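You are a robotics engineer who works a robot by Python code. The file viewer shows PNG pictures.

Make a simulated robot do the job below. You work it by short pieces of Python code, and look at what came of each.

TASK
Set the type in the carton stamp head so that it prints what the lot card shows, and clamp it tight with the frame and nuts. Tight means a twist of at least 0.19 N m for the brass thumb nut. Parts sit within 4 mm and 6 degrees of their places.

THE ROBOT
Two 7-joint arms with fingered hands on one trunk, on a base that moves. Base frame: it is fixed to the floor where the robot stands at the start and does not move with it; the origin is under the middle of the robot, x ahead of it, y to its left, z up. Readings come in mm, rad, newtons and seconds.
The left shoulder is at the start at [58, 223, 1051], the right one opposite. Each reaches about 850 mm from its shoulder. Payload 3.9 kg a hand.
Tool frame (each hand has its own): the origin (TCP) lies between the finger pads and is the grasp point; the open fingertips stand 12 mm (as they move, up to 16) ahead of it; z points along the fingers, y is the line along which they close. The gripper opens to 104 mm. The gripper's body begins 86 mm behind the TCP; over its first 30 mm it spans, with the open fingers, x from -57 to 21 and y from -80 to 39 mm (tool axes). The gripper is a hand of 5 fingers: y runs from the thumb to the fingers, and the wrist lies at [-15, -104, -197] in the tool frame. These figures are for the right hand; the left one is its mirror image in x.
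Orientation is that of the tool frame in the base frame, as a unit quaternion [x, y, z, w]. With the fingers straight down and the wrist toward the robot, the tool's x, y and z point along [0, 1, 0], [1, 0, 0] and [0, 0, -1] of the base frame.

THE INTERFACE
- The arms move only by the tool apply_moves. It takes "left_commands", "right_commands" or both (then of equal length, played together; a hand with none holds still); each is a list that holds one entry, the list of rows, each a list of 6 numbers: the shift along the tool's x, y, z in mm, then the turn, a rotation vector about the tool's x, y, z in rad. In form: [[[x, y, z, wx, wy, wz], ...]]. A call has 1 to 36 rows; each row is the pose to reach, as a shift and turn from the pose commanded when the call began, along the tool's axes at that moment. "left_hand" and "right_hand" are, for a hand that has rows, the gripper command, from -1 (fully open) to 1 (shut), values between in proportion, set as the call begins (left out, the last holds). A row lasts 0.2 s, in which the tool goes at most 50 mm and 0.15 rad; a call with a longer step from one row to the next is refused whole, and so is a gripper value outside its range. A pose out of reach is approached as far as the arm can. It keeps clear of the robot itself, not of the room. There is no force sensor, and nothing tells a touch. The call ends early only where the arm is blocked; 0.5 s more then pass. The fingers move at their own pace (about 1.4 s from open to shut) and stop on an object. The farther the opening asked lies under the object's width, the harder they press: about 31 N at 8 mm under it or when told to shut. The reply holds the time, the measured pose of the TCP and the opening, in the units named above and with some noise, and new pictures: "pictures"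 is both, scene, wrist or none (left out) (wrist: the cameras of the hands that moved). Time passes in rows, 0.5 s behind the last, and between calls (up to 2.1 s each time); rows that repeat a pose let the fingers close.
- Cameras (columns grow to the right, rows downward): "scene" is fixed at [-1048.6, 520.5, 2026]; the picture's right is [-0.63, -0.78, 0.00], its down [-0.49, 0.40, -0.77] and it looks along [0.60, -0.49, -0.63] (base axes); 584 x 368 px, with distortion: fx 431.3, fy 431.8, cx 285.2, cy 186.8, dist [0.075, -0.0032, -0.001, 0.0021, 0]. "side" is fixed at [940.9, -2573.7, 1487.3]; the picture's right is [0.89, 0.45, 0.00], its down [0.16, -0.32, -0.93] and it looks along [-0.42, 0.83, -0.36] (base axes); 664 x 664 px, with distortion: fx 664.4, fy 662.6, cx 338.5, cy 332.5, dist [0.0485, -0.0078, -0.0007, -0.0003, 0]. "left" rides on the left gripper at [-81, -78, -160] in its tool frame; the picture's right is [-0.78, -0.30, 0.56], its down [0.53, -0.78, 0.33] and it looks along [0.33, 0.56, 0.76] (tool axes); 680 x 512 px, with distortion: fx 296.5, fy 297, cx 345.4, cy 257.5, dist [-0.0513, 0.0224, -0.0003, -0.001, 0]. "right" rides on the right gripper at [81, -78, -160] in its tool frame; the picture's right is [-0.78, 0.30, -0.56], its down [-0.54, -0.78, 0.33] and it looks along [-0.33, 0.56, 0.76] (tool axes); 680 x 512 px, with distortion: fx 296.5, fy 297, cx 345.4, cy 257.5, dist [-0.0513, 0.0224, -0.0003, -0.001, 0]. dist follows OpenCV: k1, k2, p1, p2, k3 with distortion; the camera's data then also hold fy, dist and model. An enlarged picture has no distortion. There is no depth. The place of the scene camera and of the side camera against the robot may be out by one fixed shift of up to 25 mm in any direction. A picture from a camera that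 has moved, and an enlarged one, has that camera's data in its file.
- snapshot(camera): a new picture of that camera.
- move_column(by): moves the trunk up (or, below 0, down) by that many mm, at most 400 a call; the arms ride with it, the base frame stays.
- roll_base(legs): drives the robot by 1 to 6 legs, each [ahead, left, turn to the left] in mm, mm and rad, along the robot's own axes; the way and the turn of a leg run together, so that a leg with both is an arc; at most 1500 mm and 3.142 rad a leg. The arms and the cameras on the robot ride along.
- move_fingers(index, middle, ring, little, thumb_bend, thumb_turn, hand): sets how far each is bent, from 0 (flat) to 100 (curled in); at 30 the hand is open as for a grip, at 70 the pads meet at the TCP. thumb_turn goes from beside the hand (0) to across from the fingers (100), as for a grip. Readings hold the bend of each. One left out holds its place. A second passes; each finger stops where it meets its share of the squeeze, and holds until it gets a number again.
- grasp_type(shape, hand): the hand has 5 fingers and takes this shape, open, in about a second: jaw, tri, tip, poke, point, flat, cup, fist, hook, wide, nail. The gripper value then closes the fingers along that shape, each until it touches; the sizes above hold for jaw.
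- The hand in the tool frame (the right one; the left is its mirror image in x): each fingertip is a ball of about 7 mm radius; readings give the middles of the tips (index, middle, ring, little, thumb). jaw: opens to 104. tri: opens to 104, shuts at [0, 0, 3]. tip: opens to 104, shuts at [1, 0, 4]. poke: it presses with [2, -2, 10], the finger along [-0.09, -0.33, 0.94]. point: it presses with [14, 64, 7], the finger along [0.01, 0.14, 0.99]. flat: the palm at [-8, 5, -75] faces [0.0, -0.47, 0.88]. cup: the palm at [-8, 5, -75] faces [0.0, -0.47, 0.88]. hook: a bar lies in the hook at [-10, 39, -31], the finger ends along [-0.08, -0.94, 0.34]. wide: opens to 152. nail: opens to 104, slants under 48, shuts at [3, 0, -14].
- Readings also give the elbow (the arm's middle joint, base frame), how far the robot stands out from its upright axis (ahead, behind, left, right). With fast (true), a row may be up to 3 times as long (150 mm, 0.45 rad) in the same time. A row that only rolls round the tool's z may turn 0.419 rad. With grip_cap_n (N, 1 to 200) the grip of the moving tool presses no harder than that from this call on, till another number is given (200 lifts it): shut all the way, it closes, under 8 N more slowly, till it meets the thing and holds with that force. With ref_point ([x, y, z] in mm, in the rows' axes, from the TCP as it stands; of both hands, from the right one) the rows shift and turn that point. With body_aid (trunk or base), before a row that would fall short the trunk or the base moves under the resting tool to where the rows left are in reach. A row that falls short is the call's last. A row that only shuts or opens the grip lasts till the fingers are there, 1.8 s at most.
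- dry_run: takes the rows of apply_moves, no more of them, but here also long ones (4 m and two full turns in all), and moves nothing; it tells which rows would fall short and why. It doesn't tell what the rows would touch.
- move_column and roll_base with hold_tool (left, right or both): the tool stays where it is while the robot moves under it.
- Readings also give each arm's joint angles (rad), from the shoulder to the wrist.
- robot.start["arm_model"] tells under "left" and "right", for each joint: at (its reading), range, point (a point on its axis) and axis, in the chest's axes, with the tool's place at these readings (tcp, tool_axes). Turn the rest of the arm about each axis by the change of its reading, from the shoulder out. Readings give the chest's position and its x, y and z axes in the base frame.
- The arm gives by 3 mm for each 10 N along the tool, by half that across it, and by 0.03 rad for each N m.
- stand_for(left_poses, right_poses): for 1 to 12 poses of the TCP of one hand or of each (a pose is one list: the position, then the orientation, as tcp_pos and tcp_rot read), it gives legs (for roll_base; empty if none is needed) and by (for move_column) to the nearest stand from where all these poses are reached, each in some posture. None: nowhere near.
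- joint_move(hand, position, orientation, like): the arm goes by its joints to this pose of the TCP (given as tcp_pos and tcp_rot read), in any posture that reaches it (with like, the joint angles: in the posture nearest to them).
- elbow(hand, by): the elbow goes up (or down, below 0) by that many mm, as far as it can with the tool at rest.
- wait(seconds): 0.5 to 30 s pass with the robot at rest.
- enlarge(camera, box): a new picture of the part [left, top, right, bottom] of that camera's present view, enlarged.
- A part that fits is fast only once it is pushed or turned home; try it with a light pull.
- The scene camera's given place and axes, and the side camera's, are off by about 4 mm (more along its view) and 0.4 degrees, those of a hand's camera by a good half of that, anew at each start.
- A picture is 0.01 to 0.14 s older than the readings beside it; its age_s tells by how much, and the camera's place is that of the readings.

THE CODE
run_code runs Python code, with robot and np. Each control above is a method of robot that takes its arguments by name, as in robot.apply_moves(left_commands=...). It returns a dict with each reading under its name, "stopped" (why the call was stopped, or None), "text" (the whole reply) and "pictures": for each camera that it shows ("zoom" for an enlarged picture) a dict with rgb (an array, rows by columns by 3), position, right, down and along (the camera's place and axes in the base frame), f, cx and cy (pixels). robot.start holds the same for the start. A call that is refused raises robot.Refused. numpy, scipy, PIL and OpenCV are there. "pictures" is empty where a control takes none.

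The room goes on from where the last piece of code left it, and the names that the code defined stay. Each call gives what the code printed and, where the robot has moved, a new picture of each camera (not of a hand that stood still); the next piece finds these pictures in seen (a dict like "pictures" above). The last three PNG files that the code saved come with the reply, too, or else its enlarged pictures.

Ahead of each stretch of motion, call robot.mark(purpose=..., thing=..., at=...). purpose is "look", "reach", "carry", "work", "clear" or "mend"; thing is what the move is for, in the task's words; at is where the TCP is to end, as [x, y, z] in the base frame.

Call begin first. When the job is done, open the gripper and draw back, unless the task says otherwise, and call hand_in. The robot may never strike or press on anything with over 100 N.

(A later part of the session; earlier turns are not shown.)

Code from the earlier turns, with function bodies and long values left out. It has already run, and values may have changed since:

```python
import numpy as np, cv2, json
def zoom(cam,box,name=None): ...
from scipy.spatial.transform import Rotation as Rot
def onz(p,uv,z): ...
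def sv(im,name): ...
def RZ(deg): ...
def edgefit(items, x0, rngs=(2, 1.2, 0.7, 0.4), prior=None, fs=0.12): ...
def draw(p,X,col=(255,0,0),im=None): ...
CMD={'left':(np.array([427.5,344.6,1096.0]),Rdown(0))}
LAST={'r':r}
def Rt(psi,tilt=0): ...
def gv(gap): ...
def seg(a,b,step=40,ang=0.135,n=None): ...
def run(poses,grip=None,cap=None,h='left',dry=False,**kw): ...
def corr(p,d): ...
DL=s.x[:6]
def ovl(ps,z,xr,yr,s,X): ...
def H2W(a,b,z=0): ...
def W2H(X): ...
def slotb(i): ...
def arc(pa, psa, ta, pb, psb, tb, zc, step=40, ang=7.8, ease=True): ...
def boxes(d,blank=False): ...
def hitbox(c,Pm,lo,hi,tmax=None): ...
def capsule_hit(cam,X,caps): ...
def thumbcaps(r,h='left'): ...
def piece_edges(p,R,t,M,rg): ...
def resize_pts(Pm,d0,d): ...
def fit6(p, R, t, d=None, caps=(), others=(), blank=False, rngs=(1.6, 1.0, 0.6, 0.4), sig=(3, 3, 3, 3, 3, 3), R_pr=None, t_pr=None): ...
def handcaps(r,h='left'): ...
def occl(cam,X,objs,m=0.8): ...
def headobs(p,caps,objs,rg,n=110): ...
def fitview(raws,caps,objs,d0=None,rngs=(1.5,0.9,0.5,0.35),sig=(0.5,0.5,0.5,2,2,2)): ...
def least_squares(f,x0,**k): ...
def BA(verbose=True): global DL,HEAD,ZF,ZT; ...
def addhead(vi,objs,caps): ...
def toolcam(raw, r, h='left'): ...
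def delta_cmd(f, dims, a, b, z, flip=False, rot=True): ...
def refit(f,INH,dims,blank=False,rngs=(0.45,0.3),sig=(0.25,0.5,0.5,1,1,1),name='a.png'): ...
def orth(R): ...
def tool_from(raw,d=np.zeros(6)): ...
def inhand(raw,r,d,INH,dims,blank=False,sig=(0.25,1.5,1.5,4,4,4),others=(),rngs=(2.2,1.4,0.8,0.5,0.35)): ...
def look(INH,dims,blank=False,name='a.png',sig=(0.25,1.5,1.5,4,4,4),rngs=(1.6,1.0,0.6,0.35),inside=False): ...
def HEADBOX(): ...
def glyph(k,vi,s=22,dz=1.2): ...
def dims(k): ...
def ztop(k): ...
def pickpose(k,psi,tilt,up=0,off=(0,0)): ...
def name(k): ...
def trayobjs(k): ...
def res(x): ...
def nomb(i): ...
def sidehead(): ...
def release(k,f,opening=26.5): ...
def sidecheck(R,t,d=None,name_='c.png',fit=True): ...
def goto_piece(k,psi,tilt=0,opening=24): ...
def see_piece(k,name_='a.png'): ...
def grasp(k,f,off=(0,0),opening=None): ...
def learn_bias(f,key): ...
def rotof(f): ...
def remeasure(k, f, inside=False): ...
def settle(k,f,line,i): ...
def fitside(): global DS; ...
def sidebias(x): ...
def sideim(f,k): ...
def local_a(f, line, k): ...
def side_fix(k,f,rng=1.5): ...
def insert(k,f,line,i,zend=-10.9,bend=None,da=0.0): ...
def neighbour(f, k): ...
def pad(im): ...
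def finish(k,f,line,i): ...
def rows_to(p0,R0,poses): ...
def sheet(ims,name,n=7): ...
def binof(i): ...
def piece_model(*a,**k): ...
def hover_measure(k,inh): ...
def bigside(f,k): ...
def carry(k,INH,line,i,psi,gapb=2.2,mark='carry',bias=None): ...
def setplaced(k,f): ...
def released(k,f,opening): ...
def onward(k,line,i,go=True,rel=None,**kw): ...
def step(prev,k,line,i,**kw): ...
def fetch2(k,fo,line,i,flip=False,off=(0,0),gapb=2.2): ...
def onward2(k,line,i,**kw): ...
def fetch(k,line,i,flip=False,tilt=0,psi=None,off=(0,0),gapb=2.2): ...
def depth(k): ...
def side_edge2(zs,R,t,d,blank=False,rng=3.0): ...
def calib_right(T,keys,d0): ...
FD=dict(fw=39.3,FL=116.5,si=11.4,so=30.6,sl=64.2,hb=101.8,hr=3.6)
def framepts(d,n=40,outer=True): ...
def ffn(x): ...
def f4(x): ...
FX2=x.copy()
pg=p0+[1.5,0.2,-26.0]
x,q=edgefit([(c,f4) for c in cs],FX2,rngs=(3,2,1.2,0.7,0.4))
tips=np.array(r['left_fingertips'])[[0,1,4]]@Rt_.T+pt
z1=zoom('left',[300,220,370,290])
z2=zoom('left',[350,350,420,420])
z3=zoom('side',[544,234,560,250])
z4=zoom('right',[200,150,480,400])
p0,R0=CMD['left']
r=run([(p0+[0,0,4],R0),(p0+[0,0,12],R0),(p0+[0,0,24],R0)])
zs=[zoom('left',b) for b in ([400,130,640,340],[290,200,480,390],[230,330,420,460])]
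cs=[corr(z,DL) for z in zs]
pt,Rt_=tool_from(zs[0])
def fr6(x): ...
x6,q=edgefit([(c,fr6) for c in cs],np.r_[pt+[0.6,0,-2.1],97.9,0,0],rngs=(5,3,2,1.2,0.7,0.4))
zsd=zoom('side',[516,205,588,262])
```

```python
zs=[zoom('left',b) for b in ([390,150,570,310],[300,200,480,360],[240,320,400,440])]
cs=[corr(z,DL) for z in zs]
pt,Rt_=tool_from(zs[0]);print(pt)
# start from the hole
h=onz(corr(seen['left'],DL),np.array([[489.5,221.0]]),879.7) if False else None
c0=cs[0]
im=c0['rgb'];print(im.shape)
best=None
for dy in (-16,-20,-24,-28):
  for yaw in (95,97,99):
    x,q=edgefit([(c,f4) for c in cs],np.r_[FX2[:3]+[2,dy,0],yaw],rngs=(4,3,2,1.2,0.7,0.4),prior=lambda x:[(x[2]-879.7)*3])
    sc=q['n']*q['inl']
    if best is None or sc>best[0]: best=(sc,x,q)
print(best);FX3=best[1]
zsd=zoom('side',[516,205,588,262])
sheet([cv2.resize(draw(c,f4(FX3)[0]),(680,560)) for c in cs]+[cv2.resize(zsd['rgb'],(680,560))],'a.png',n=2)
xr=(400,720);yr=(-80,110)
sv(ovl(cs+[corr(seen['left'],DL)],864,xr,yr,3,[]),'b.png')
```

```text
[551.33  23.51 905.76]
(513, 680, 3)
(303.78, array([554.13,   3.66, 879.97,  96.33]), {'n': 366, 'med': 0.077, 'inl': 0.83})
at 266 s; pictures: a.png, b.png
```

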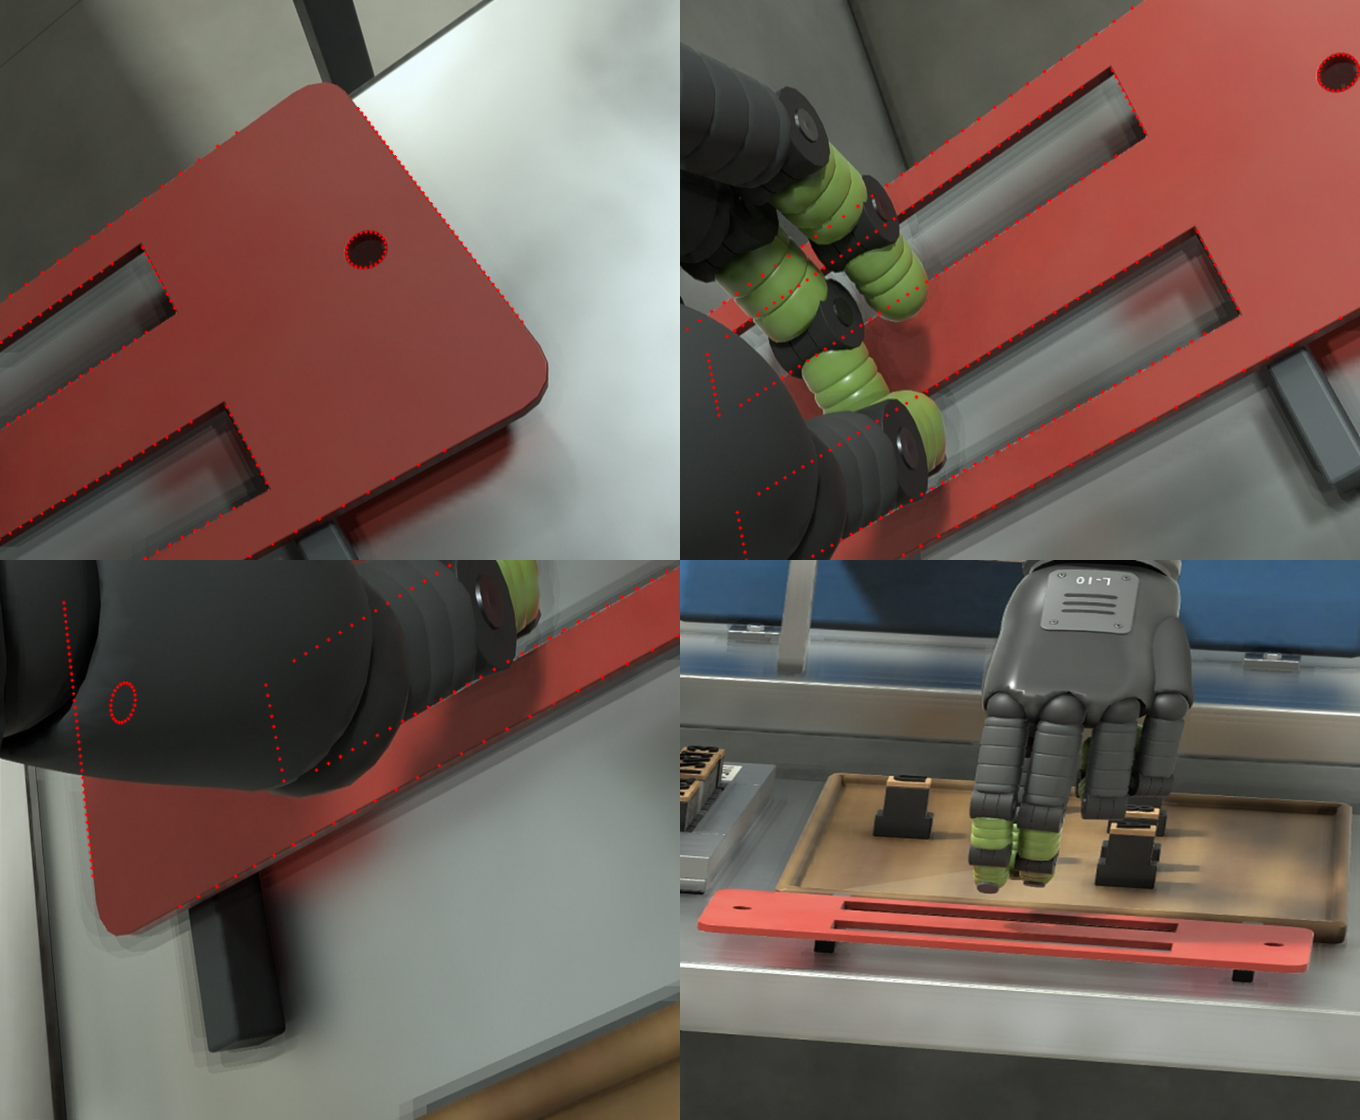

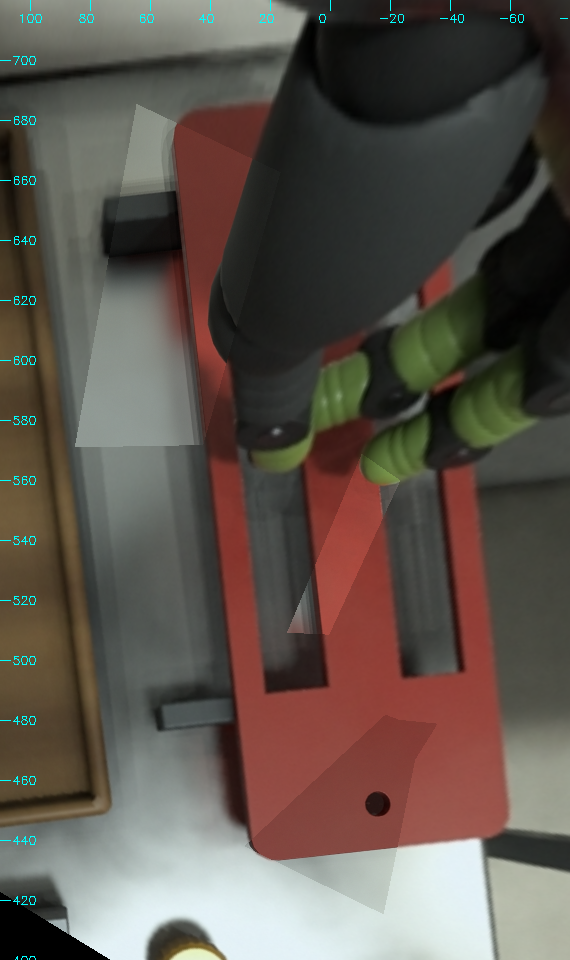

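```python
p0,R0=CMD['left']
psiF=FX3[3]-180;R1=Rt(psiF)
mid=R1@np.array([0,-0.5,0])
d=np.r_[(FX3[:3]-mid-pt)[:2],0];print(d)
robot.mark(purpose='mend',thing='red frame',at=[554.1,3.2,878.3])
r=run(seg((p0,R0),(p0+d+[0,0,-5],R1),n=6),grip=-1,cap=12)
print(r['left_fingertips'],r['left_bend'])
zs=[zoom('left',b) for b in ([400,150,600,340],[290,200,480,390],[240,330,440,460])]
cs=[corr(z,DL) for z in zs]
x,q=edgefit([(c,f4) for c in cs],FX3,rngs=(3,2,1.2,0.7,0.4))
print(x,q);pt,Rt_=tool_from(zs[0]);print(pt)
def tipsrel(r,x,pt,Rt_): return (np.array(r['left_fingertips'])[[0,1,4]]@Rt_.T+pt-x[:3])@RZ(x[3])
print(tipsrel(r,x,pt,Rt_))
sheet([cv2.resize(draw(c,f4(x)[0]),(680,560)) for c in cs],'a.png',n=2)
```

```text
[  2.85 -20.35   0.  ]
t 267.8 tcp [557.6   1.  901.4] err [-0.19 -2.35  2.8 ] deg [-0.01  0.23 -0.14] gap 99.1 elb [323.9, 275.5, 1186.7]  
[[-8.6, 58.0, 2.8], [7.9, 59.4, 4.6], [25.2, -6.6, -54.8], [35.8, -8.4, -61.7], [-0.2, -59.7, 1.8]] [30.0, 30.0, 95.0, 96.0, 33.0, 97.0]
[554.6    1.93 879.64  96.24] {'n': 408, 'med': 0.082, 'inl': 0.83}
[554.45   0.57 900.9 ]
[[-59.32   9.04  18.59]
 [-60.76  -7.45  16.71]
 [ 58.36   0.37  19.39]]
at 268 s; pictures: scene, left, side, a.png
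```

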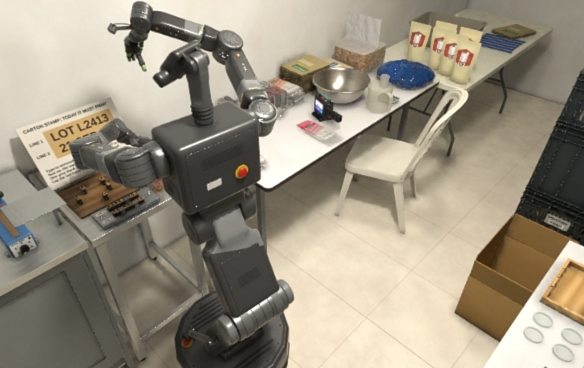

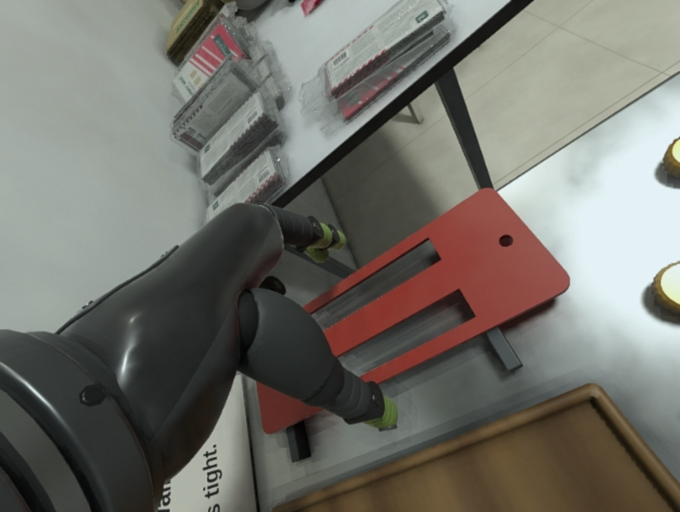

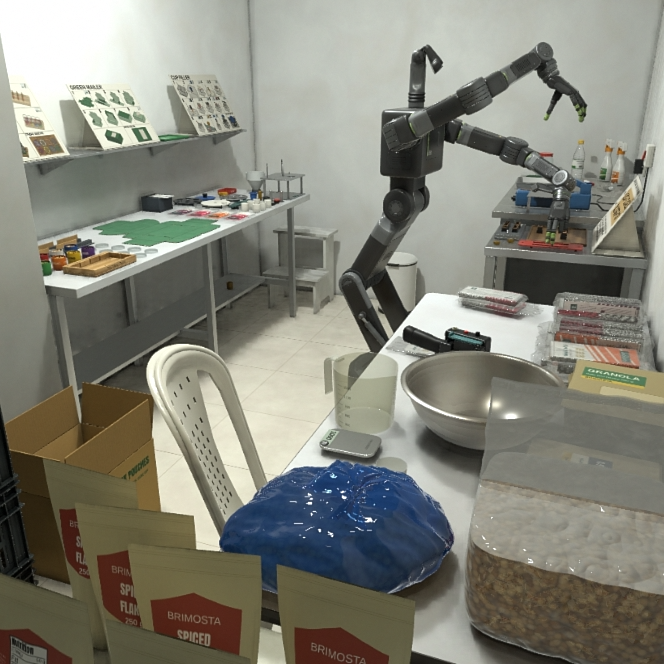

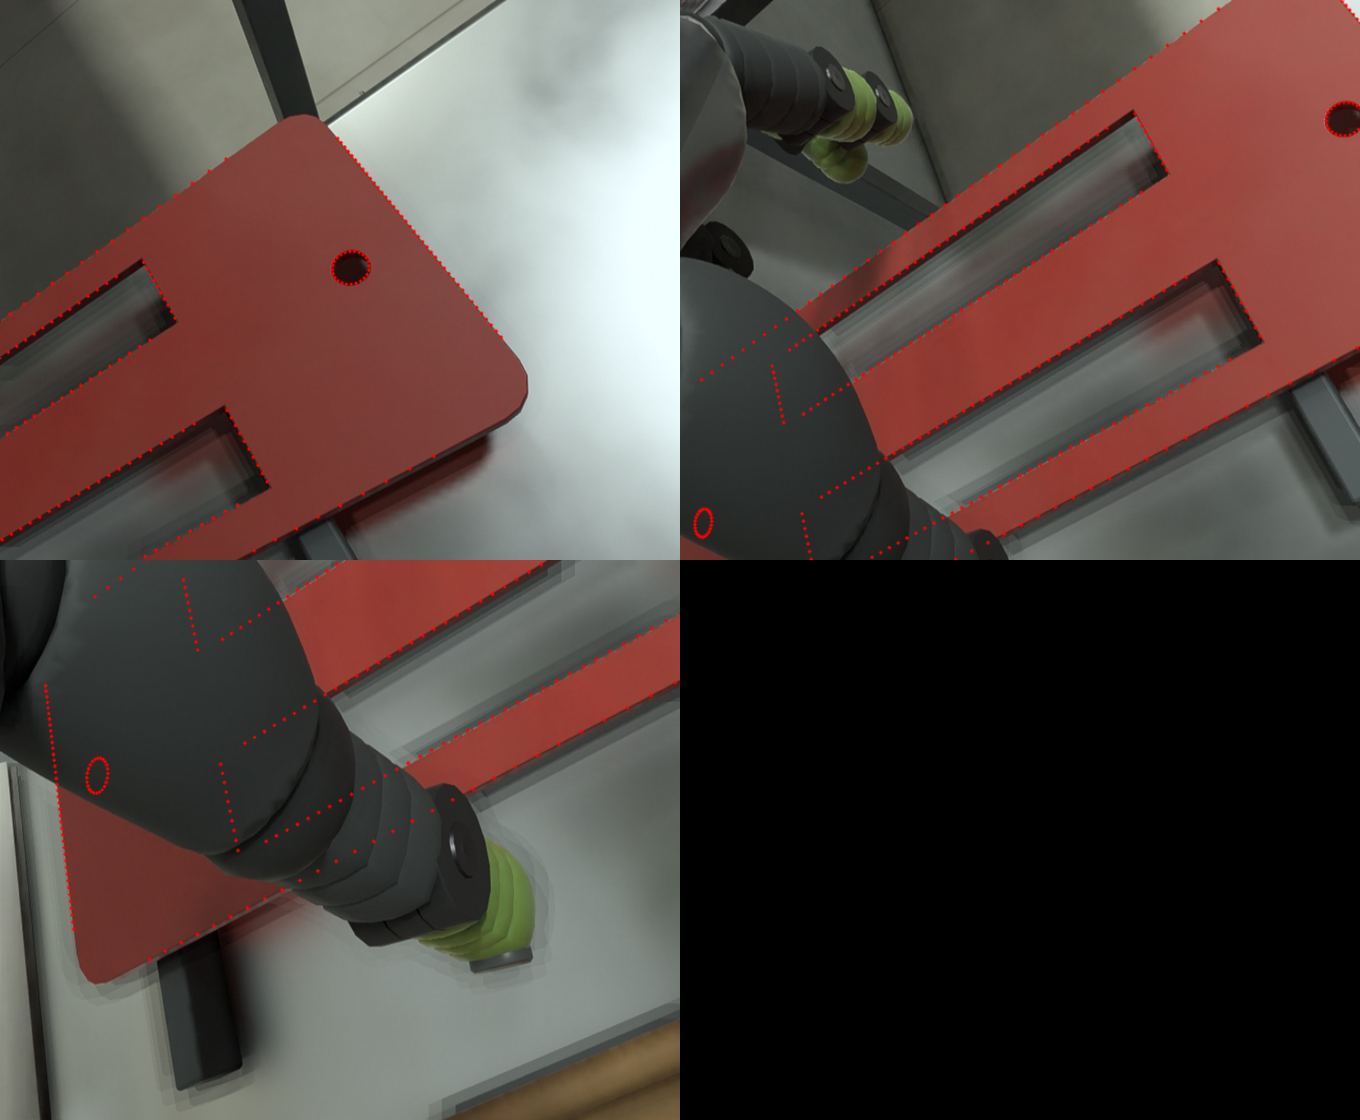

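```python
FX4=x.copy()
p0,R0=CMD['left']
pg=p0+[0.1,0.9,-22.6]
r=run([(p0+[0.1,0.6,-10],R0),(p0+[0.1,0.9,-19],R0),(pg,R0)])
def lookF(r,x0,full=False,bs=([400,130,640,340],[290,200,480,390],[240,330,440,460]),side=[536,228,568,254],rngs=(3,2,1.2,0.7,0.4)):
    zs=[zoom('left',b) for b in bs];cs=[corr(z,DL) for z in zs];pt,Rt_=tool_from(zs[0])
    fn=fr6 if full else f4
    x,q=edgefit([(c,fn) for c in cs],x0,rngs=rngs)
    print('frame',x,q,'tool',pt);print('tips',tipsrel(r,x,pt,Rt_).round(1).tolist(),r['left_bend'])
    zsd=zoom('side',side)
    sheet([cv2.resize(draw(c,fn(x)[0]),(680,560)) for c in cs]+[cv2.resize(zsd['rgb'],(680,560))],'a.png',n=2)
    return x,pt,Rt_,zs
x,pt,Rt_,zs=lookF(r,FX4)
```

```text
t 268.7 tcp [557.8   4.1 878.1] err [-0.09 -0.15  2.1 ] deg [-0.01  0.23 -0.14] gap 99.1 elb [317.8, 266.1, 1172.7]  
frame [554.77   3.23 880.26  96.26] {'n': 361, 'med': 0.089, 'inl': 0.83} tool [554.86   3.16 878.71]
tips [[-58.1, 8.8, -4.3], [-59.5, -7.7, -6.1], [59.6, -0.1, -3.6]] [30.0, 30.0, 95.0, 96.0, 33.0, 97.0]
at 269 s; pictures: scene, left, side, a.png
```

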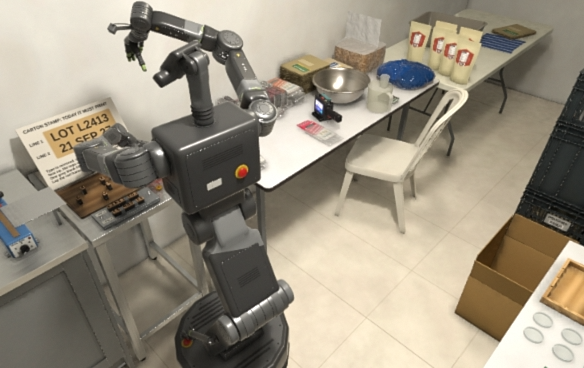

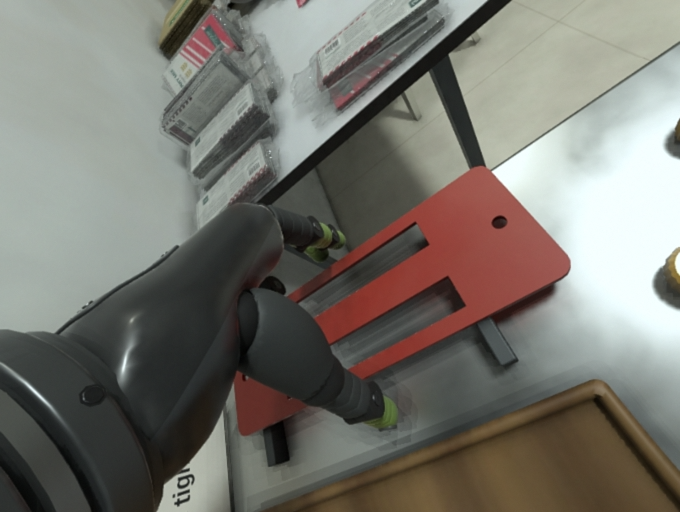

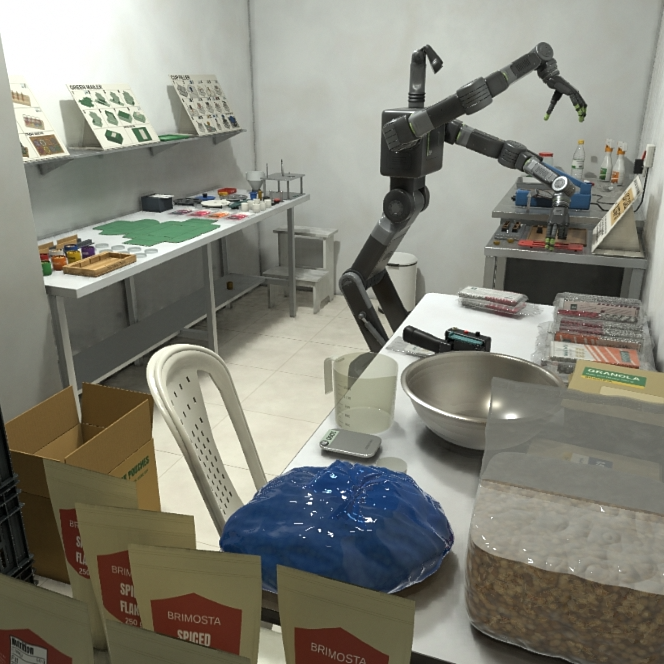

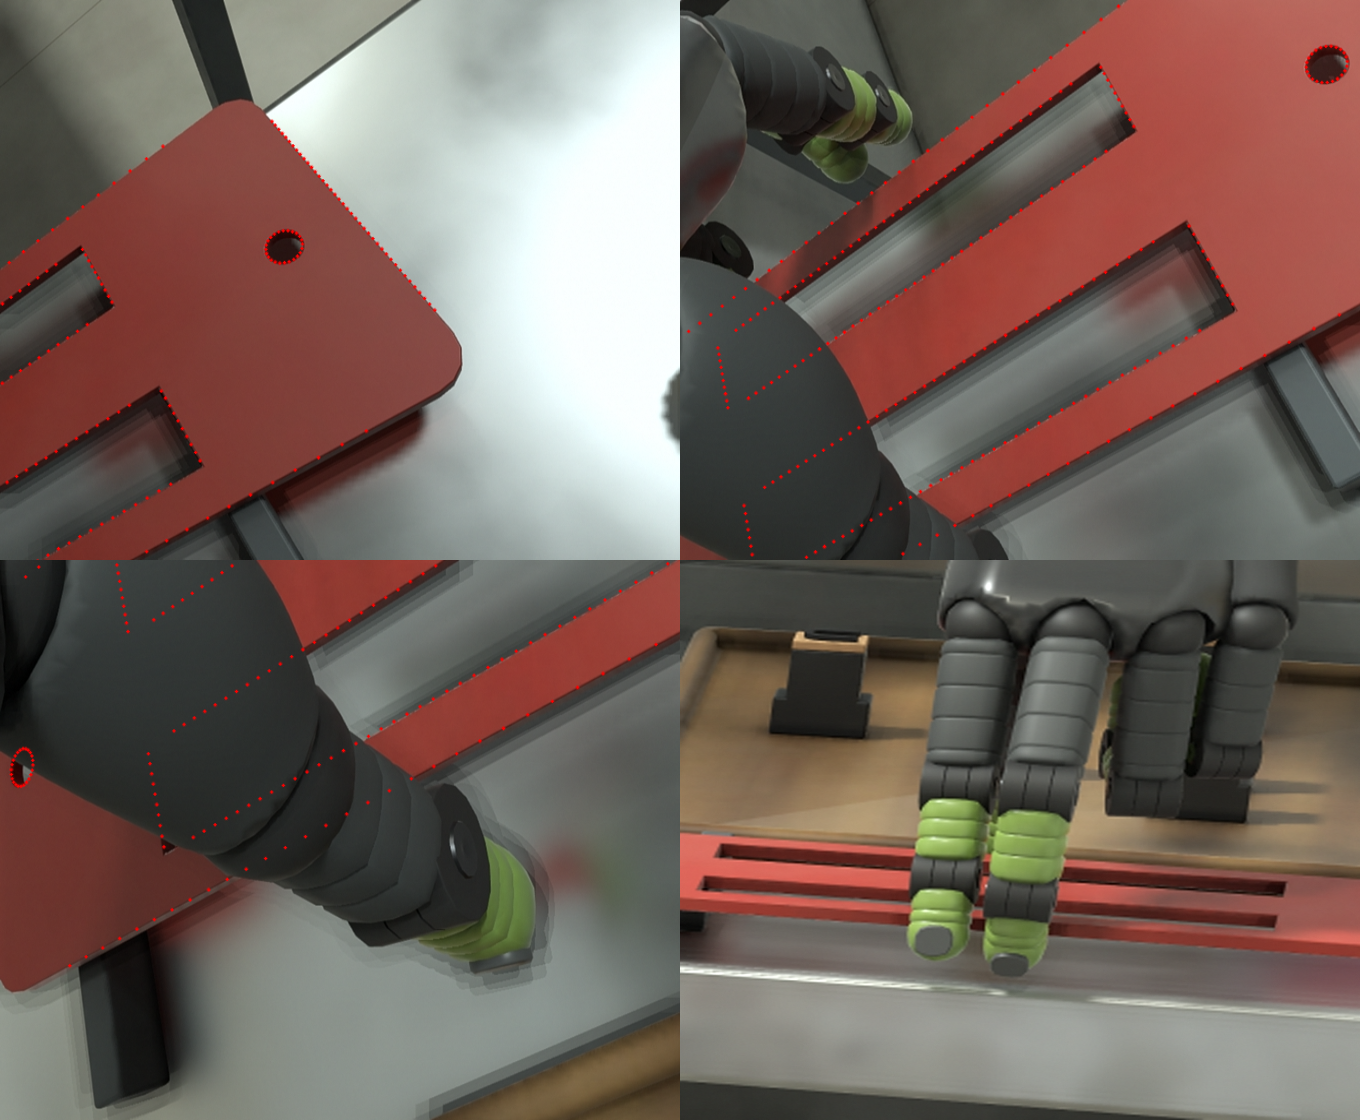

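```python
p0,R0=CMD['left']
pg=p0+[0,-0.2,-2.0]
r=run([(pg,R0)]*2)
r=run([(pg,R0)]*3,grip=1,cap=12)
x,pt,Rt_,zs=lookF(r,x)
```

```text
t 269.3 tcp [557.3   2.1 876.7] err [-0.59 -1.95  2.7 ] deg [-0.01  0.23 -0.14] gap 99.1 elb [317.7, 262.4, 1171.2]  
t 271.0 tcp [557.2   2.1 876.2] err [-0.69 -1.95  2.2 ] deg [ 0.1   0.24 -0.14] gap 76.9 elb [317.7, 262.4, 1171.2]  
frame [555.99   1.8  880.78  96.58] {'n': 169, 'med': 0.179, 'inl': 0.56} tool [555.77   3.15 875.74]
tips [[-49.9, 7.5, -9.8], [-46.9, -9.4, -8.9], [42.5, -0.5, -8.0]] [36.0, 38.0, 98.0, 99.0, 45.0, 99.0]
at 271 s; pictures: scene, left, side, a.png
```

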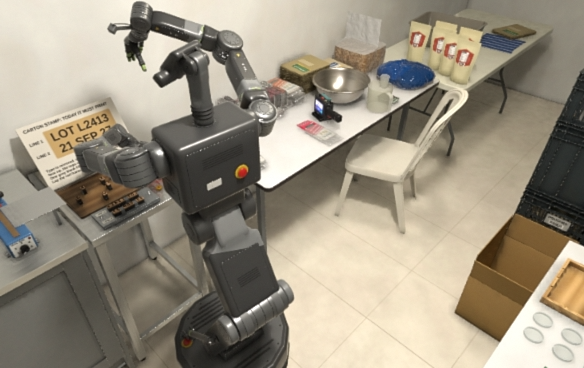

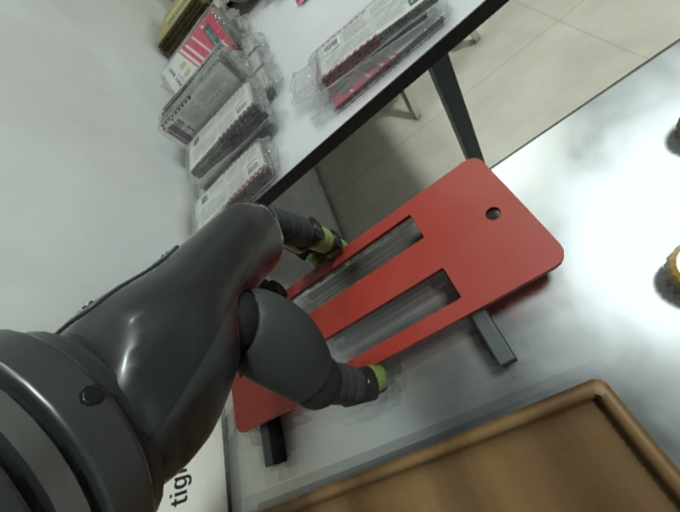

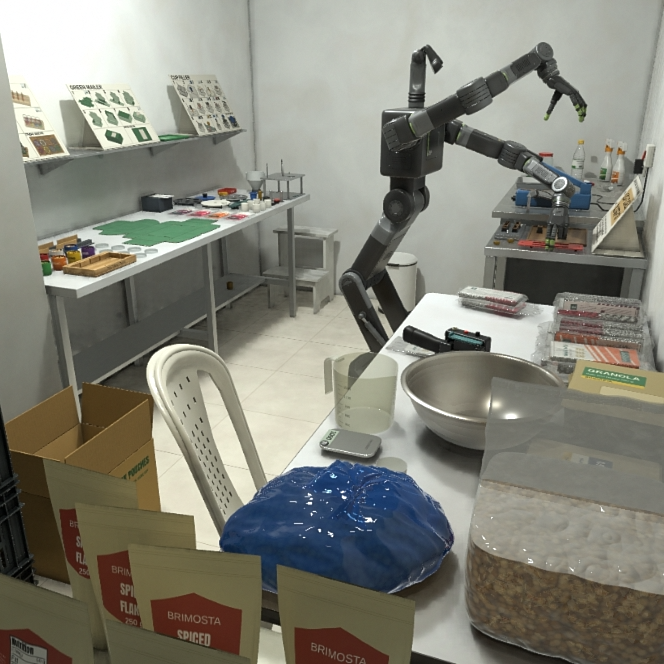

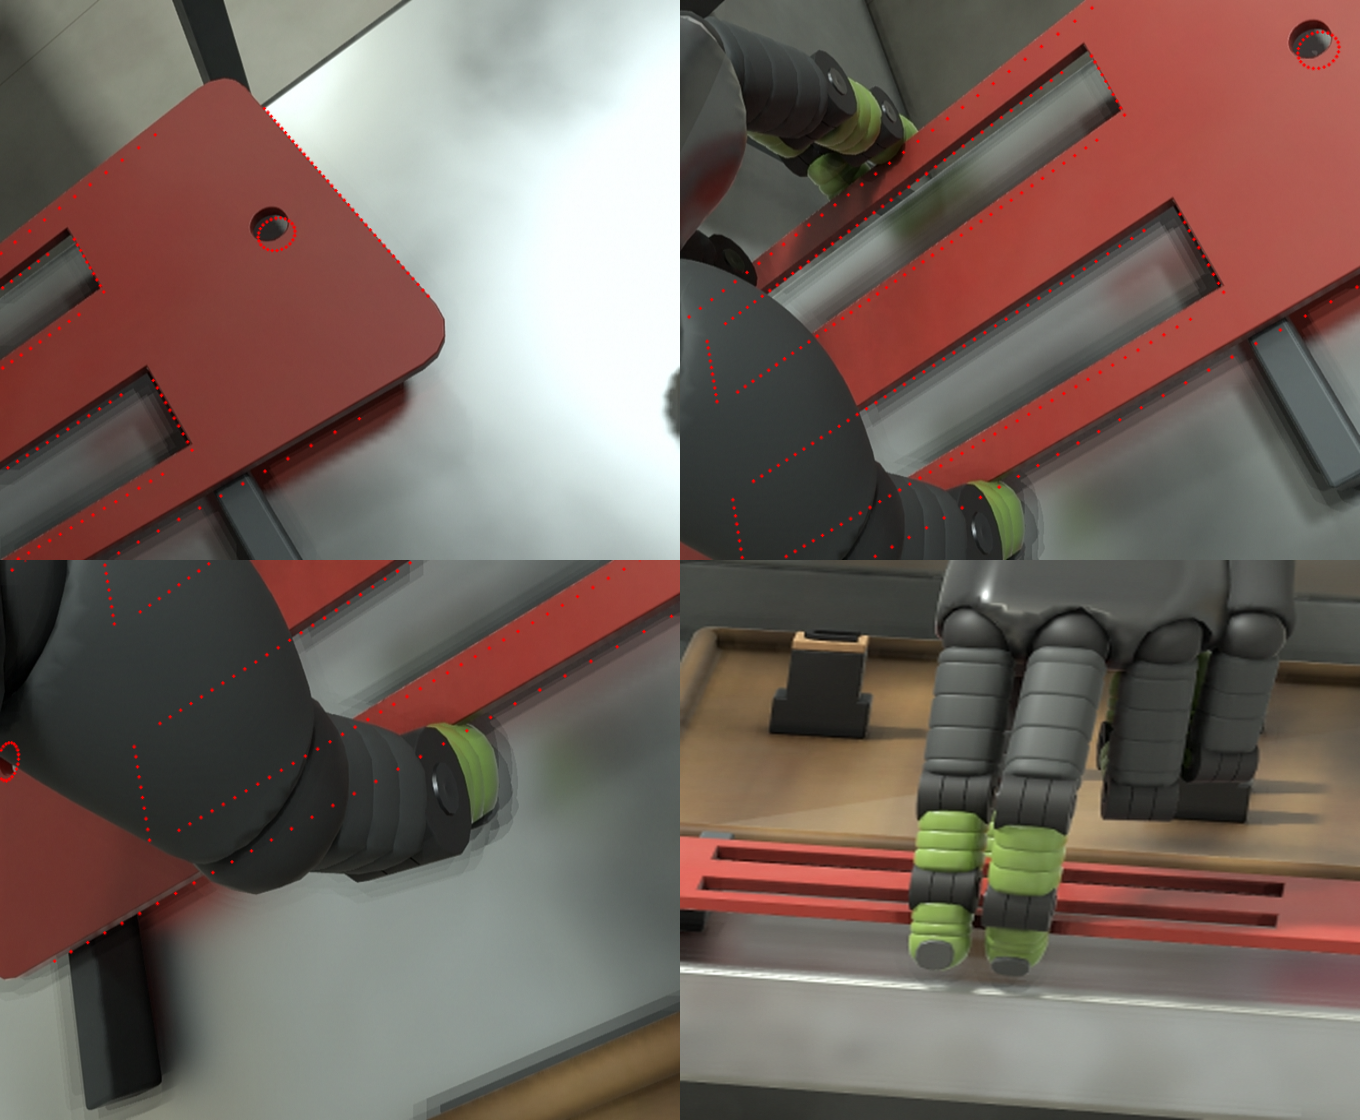

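```python
def bestfit(cs,x0,ds=((0,0,0),(0,-3,0),(0,3,0),(0,-3,2),(0,0,2),(0,-5,1)),R=np.eye(3)):
    best=None
    for d in ds:
        x,q=edgefit([(c,fr6) for c in cs],np.r_[x0[:3]+R@np.array(d,float),x0[3:]],rngs=(3,2,1.2,0.7,0.4))
        sc=q['n']*q['inl']
        if best is None or sc>best[0]: best=(sc,x,q)
    return best[1:]
cs=[corr(z,DL) for z in zs]
xa,q=bestfit(cs,np.r_[x,0,0]);print(xa,q,'in hand',(xa[:3]-pt)@Rt_)
p0,R0=CMD['left']
r=run([(p0+[0,0,2],R0),(p0+[0,0,4],R0),(p0+[0,0,6],R0)])
xb,pt,Rt_,zs=lookF(r,xa+[0,0,6,0,0,0],full=True)
print('in hand',(xb[:3]-pt)@Rt_)
```

```text
[556.16  -0.42 880.08  97.15  -1.16  -0.09] {'n': 339, 'med': 0.087, 'inl': 0.83} in hand [-0.03  3.59 -4.34]
t 272.1 tcp [557.6   2.7 881.1] err [-0.29 -1.35  1.1 ] deg [-0.01  0.23 -0.14] gap 76.9 elb [319.7, 267.6, 1174.3]  
frame [554.63   0.4  886.32  97.1   -1.06  -4.12] {'n': 327, 'med': 0.096, 'inl': 0.74} tool [554.41   4.38 882.11]
tips [[-47.2, 7.6, -9.0], [-43.5, -8.3, -8.5], [43.7, -1.0, -7.2]] [35.0, 39.0, 100.0, 100.0, 45.0, 99.0]
in hand [-0.24  3.97 -4.21]
at 272 s; pictures: scene, left, side, a.png
```

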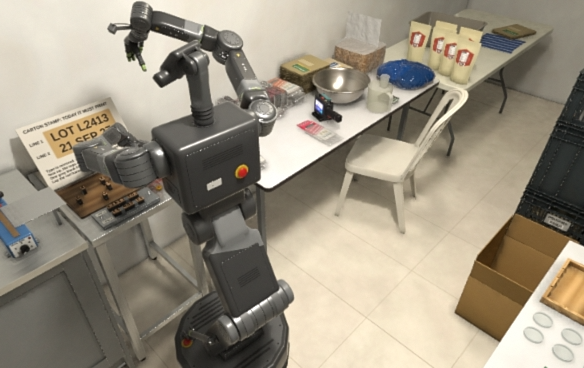

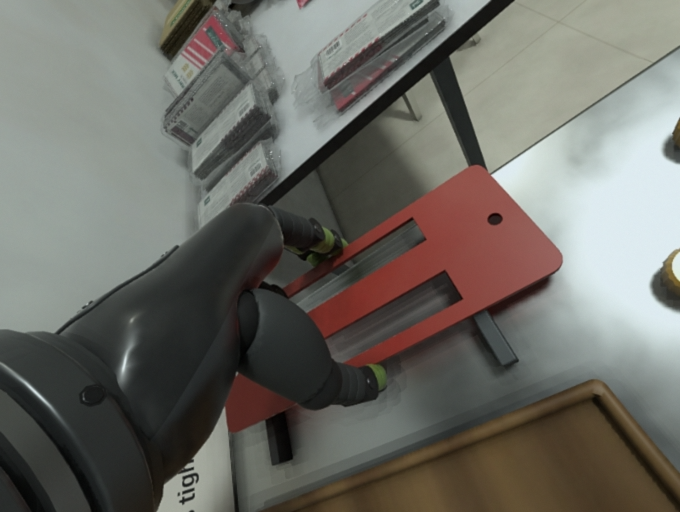

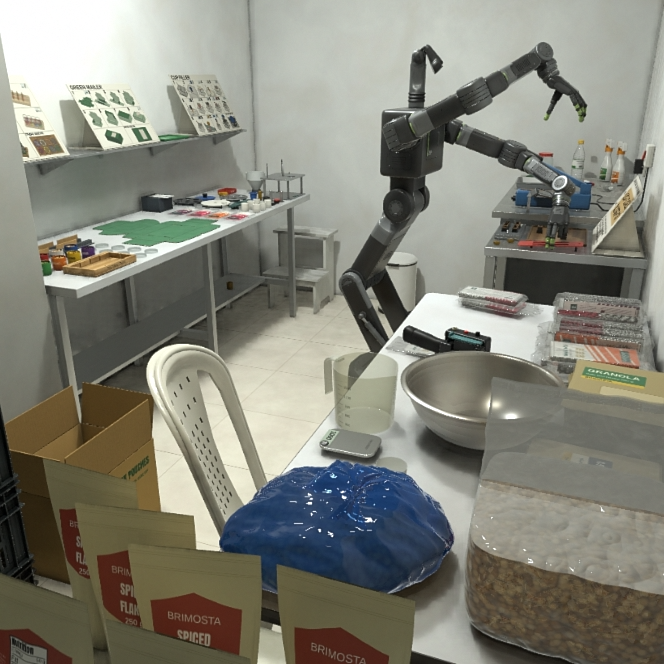

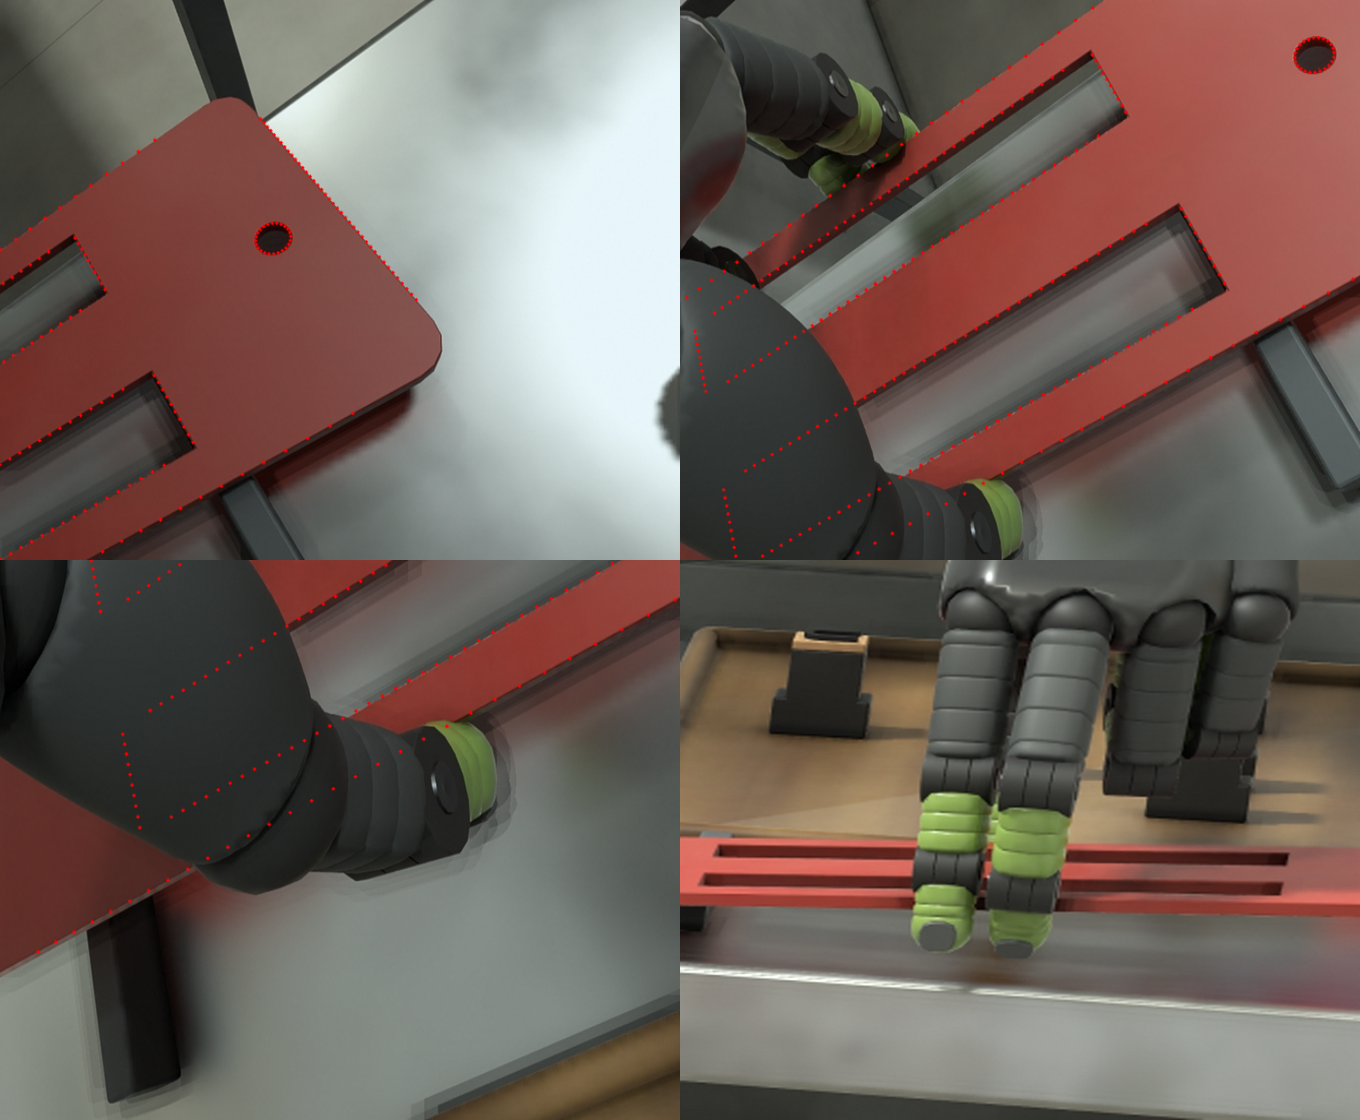

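```python
p0,R0=CMD['left']
r=run([(p0+[-0.6,5,2],R0),(p0+[-1.3,11,5],R0),(p0+[-2,17,8],R0),(p0+[-2.5,21,10],R0)])
zs=[zoom('left',b) for b in ([400,130,640,340],[290,200,480,390],[210,330,440,460])];cs=[corr(z,DL) for z in zs];pt,Rt_=tool_from(zs[0])
best=None
for ty in (-4,-6,-8,-10,-12):
    x,q=edgefit([(c,fr6) for c in cs],np.r_[pt+Rt_@[-0.24,3.97,-4.21],97.1,-1.1,ty],rngs=(3,2,1.2,0.7,0.4))
    if best is None or q['n']*q['inl']>best[0]: best=(q['n']*q['inl'],x,q)
xb,pt,Rt_,zs=lookF(r,best[1],full=True,side=[520,215,584,262])
print('in hand',(xb[:3]-pt)@Rt_)
```

```text
t 273.3 tcp [554.7  23.6 892.7] err [-0.69 -1.45  2.7 ] deg [-0.01  0.23 -0.14] gap 76.1 elb [319.7, 289.3, 1185.9]  
frame [550.17  19.45 896.54  97.11  -1.04 -12.56] {'n': 357, 'med': 0.092, 'inl': 0.74} tool [550.57  23.69 891.77]
tips [[-47.5, 8.6, -9.7], [-42.3, -8.6, -8.6], [43.9, -1.7, -7.7]] [35.0, 40.0, 100.0, 100.0, 45.0, 99.0]
in hand [-0.88  4.17 -4.76]
at 273 s; pictures: scene, left, side, a.png
```

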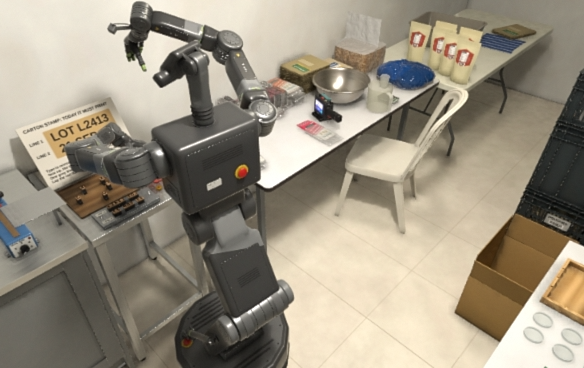

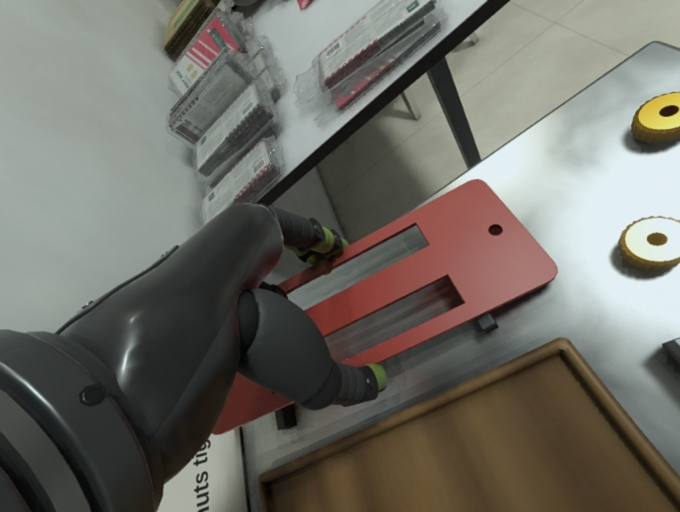

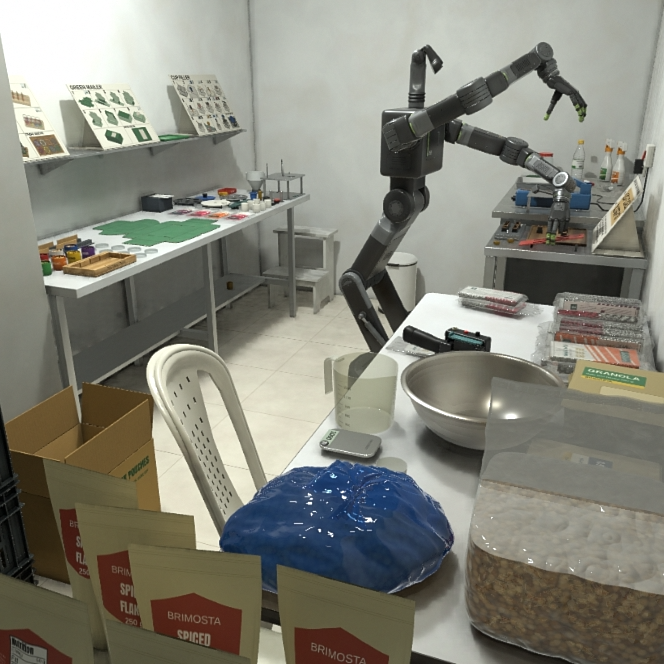

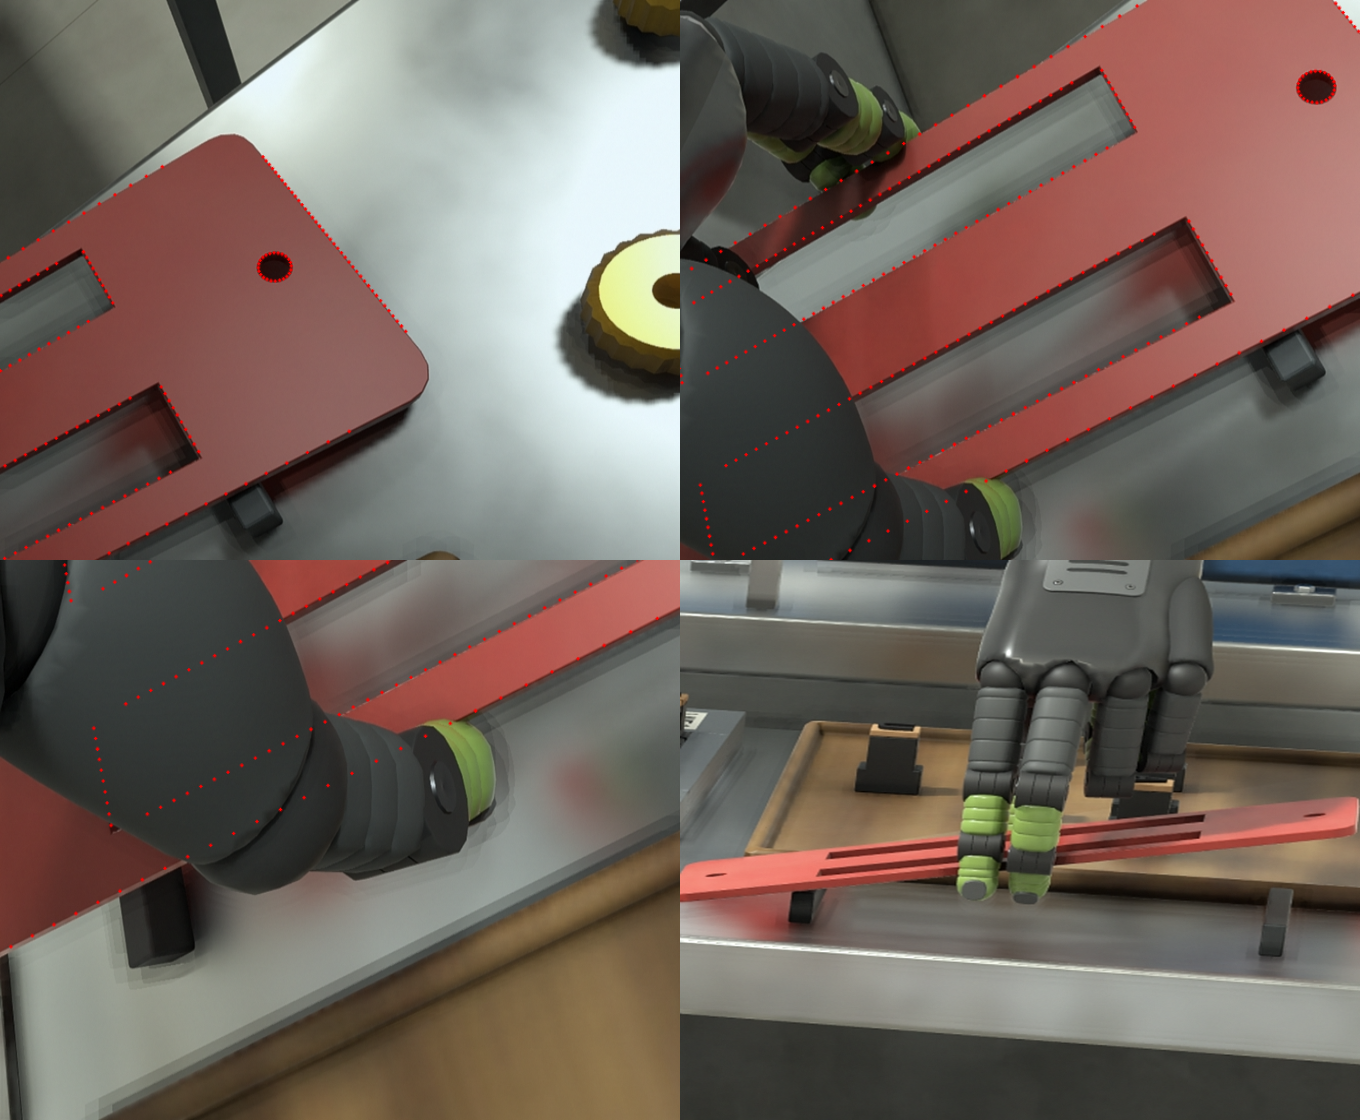

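```python
p0,R0=CMD['left']
r=run([(p0+[0,0,-6],R0),(p0+[0,0,-12],R0),(p0+[0,0,-15],R0),(p0+[0,0,-16],R0)])
print(r['left_fingertips'],r['left_bend'])
r=robot.move_fingers(hand='left',index=70);LAST['r']=r
print(r['text'].split('right_tcp')[0])
xb,pt,Rt_,zs=lookF(r,np.r_[xb[:3]-[0,0,16.5],97.1,-1,0],full=True)
print('in hand',(xb[:3]-pt)@Rt_)
```

```text
t 274.4 tcp [555.3  24.8 876.9] err [-0.09 -0.25  2.9 ] deg [ 0.1   0.35 -0.14] gap 76.3 elb [316.5, 286.4, 1173.7]  
[[-8.0, 52.2, 4.7], [8.2, 46.6, 3.9], [24.8, -4.5, -66.3], [37.5, -6.4, -70.6], [0.1, -39.7, 3.0]] [35.0, 40.0, 100.0, 100.0, 45.0, 99.0]
time_s: 275.5
left_tcp_pos: [555.5, 24.7, 876.9]
left_tcp_rot: [0.999, 0.054, -0.002, -0.001]
left_finger_gap: 77.0
left_shape: fingers
left_bend: [34.0, 40.0, 100.0, 100.0, 47.0, 99.0]
left_fingertips: [[-5.9, 54.2, 3.5], [7.4, 45.9, 3.1], [24.8, -4.5, -66.3], [37.5, -6.4, -70.6], [-0.6, -37.6, 3.1]]
left_joint angles: [1.251, 0.248, -1.649, 0.853, 2.044, -0.878, -1.131]
left_elbow: [316.0, 283.6, 1172.6]

frame [552.53  19.37 881.55  96.25   0.13  -0.42] {'n': 153, 'med': 0.13, 'inl': 0.62} tool [552.46  22.67 875.99]
tips [[-50.9, 5.7, -9.1], [-42.6, -7.6, -8.8], [40.9, 0.3, -8.6]] [34.0, 40.0, 100.0, 100.0, 47.0, 99.0]
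in hand [-0.32  3.29 -5.56]
at 276 s; pictures: scene, left, side, a.png
```

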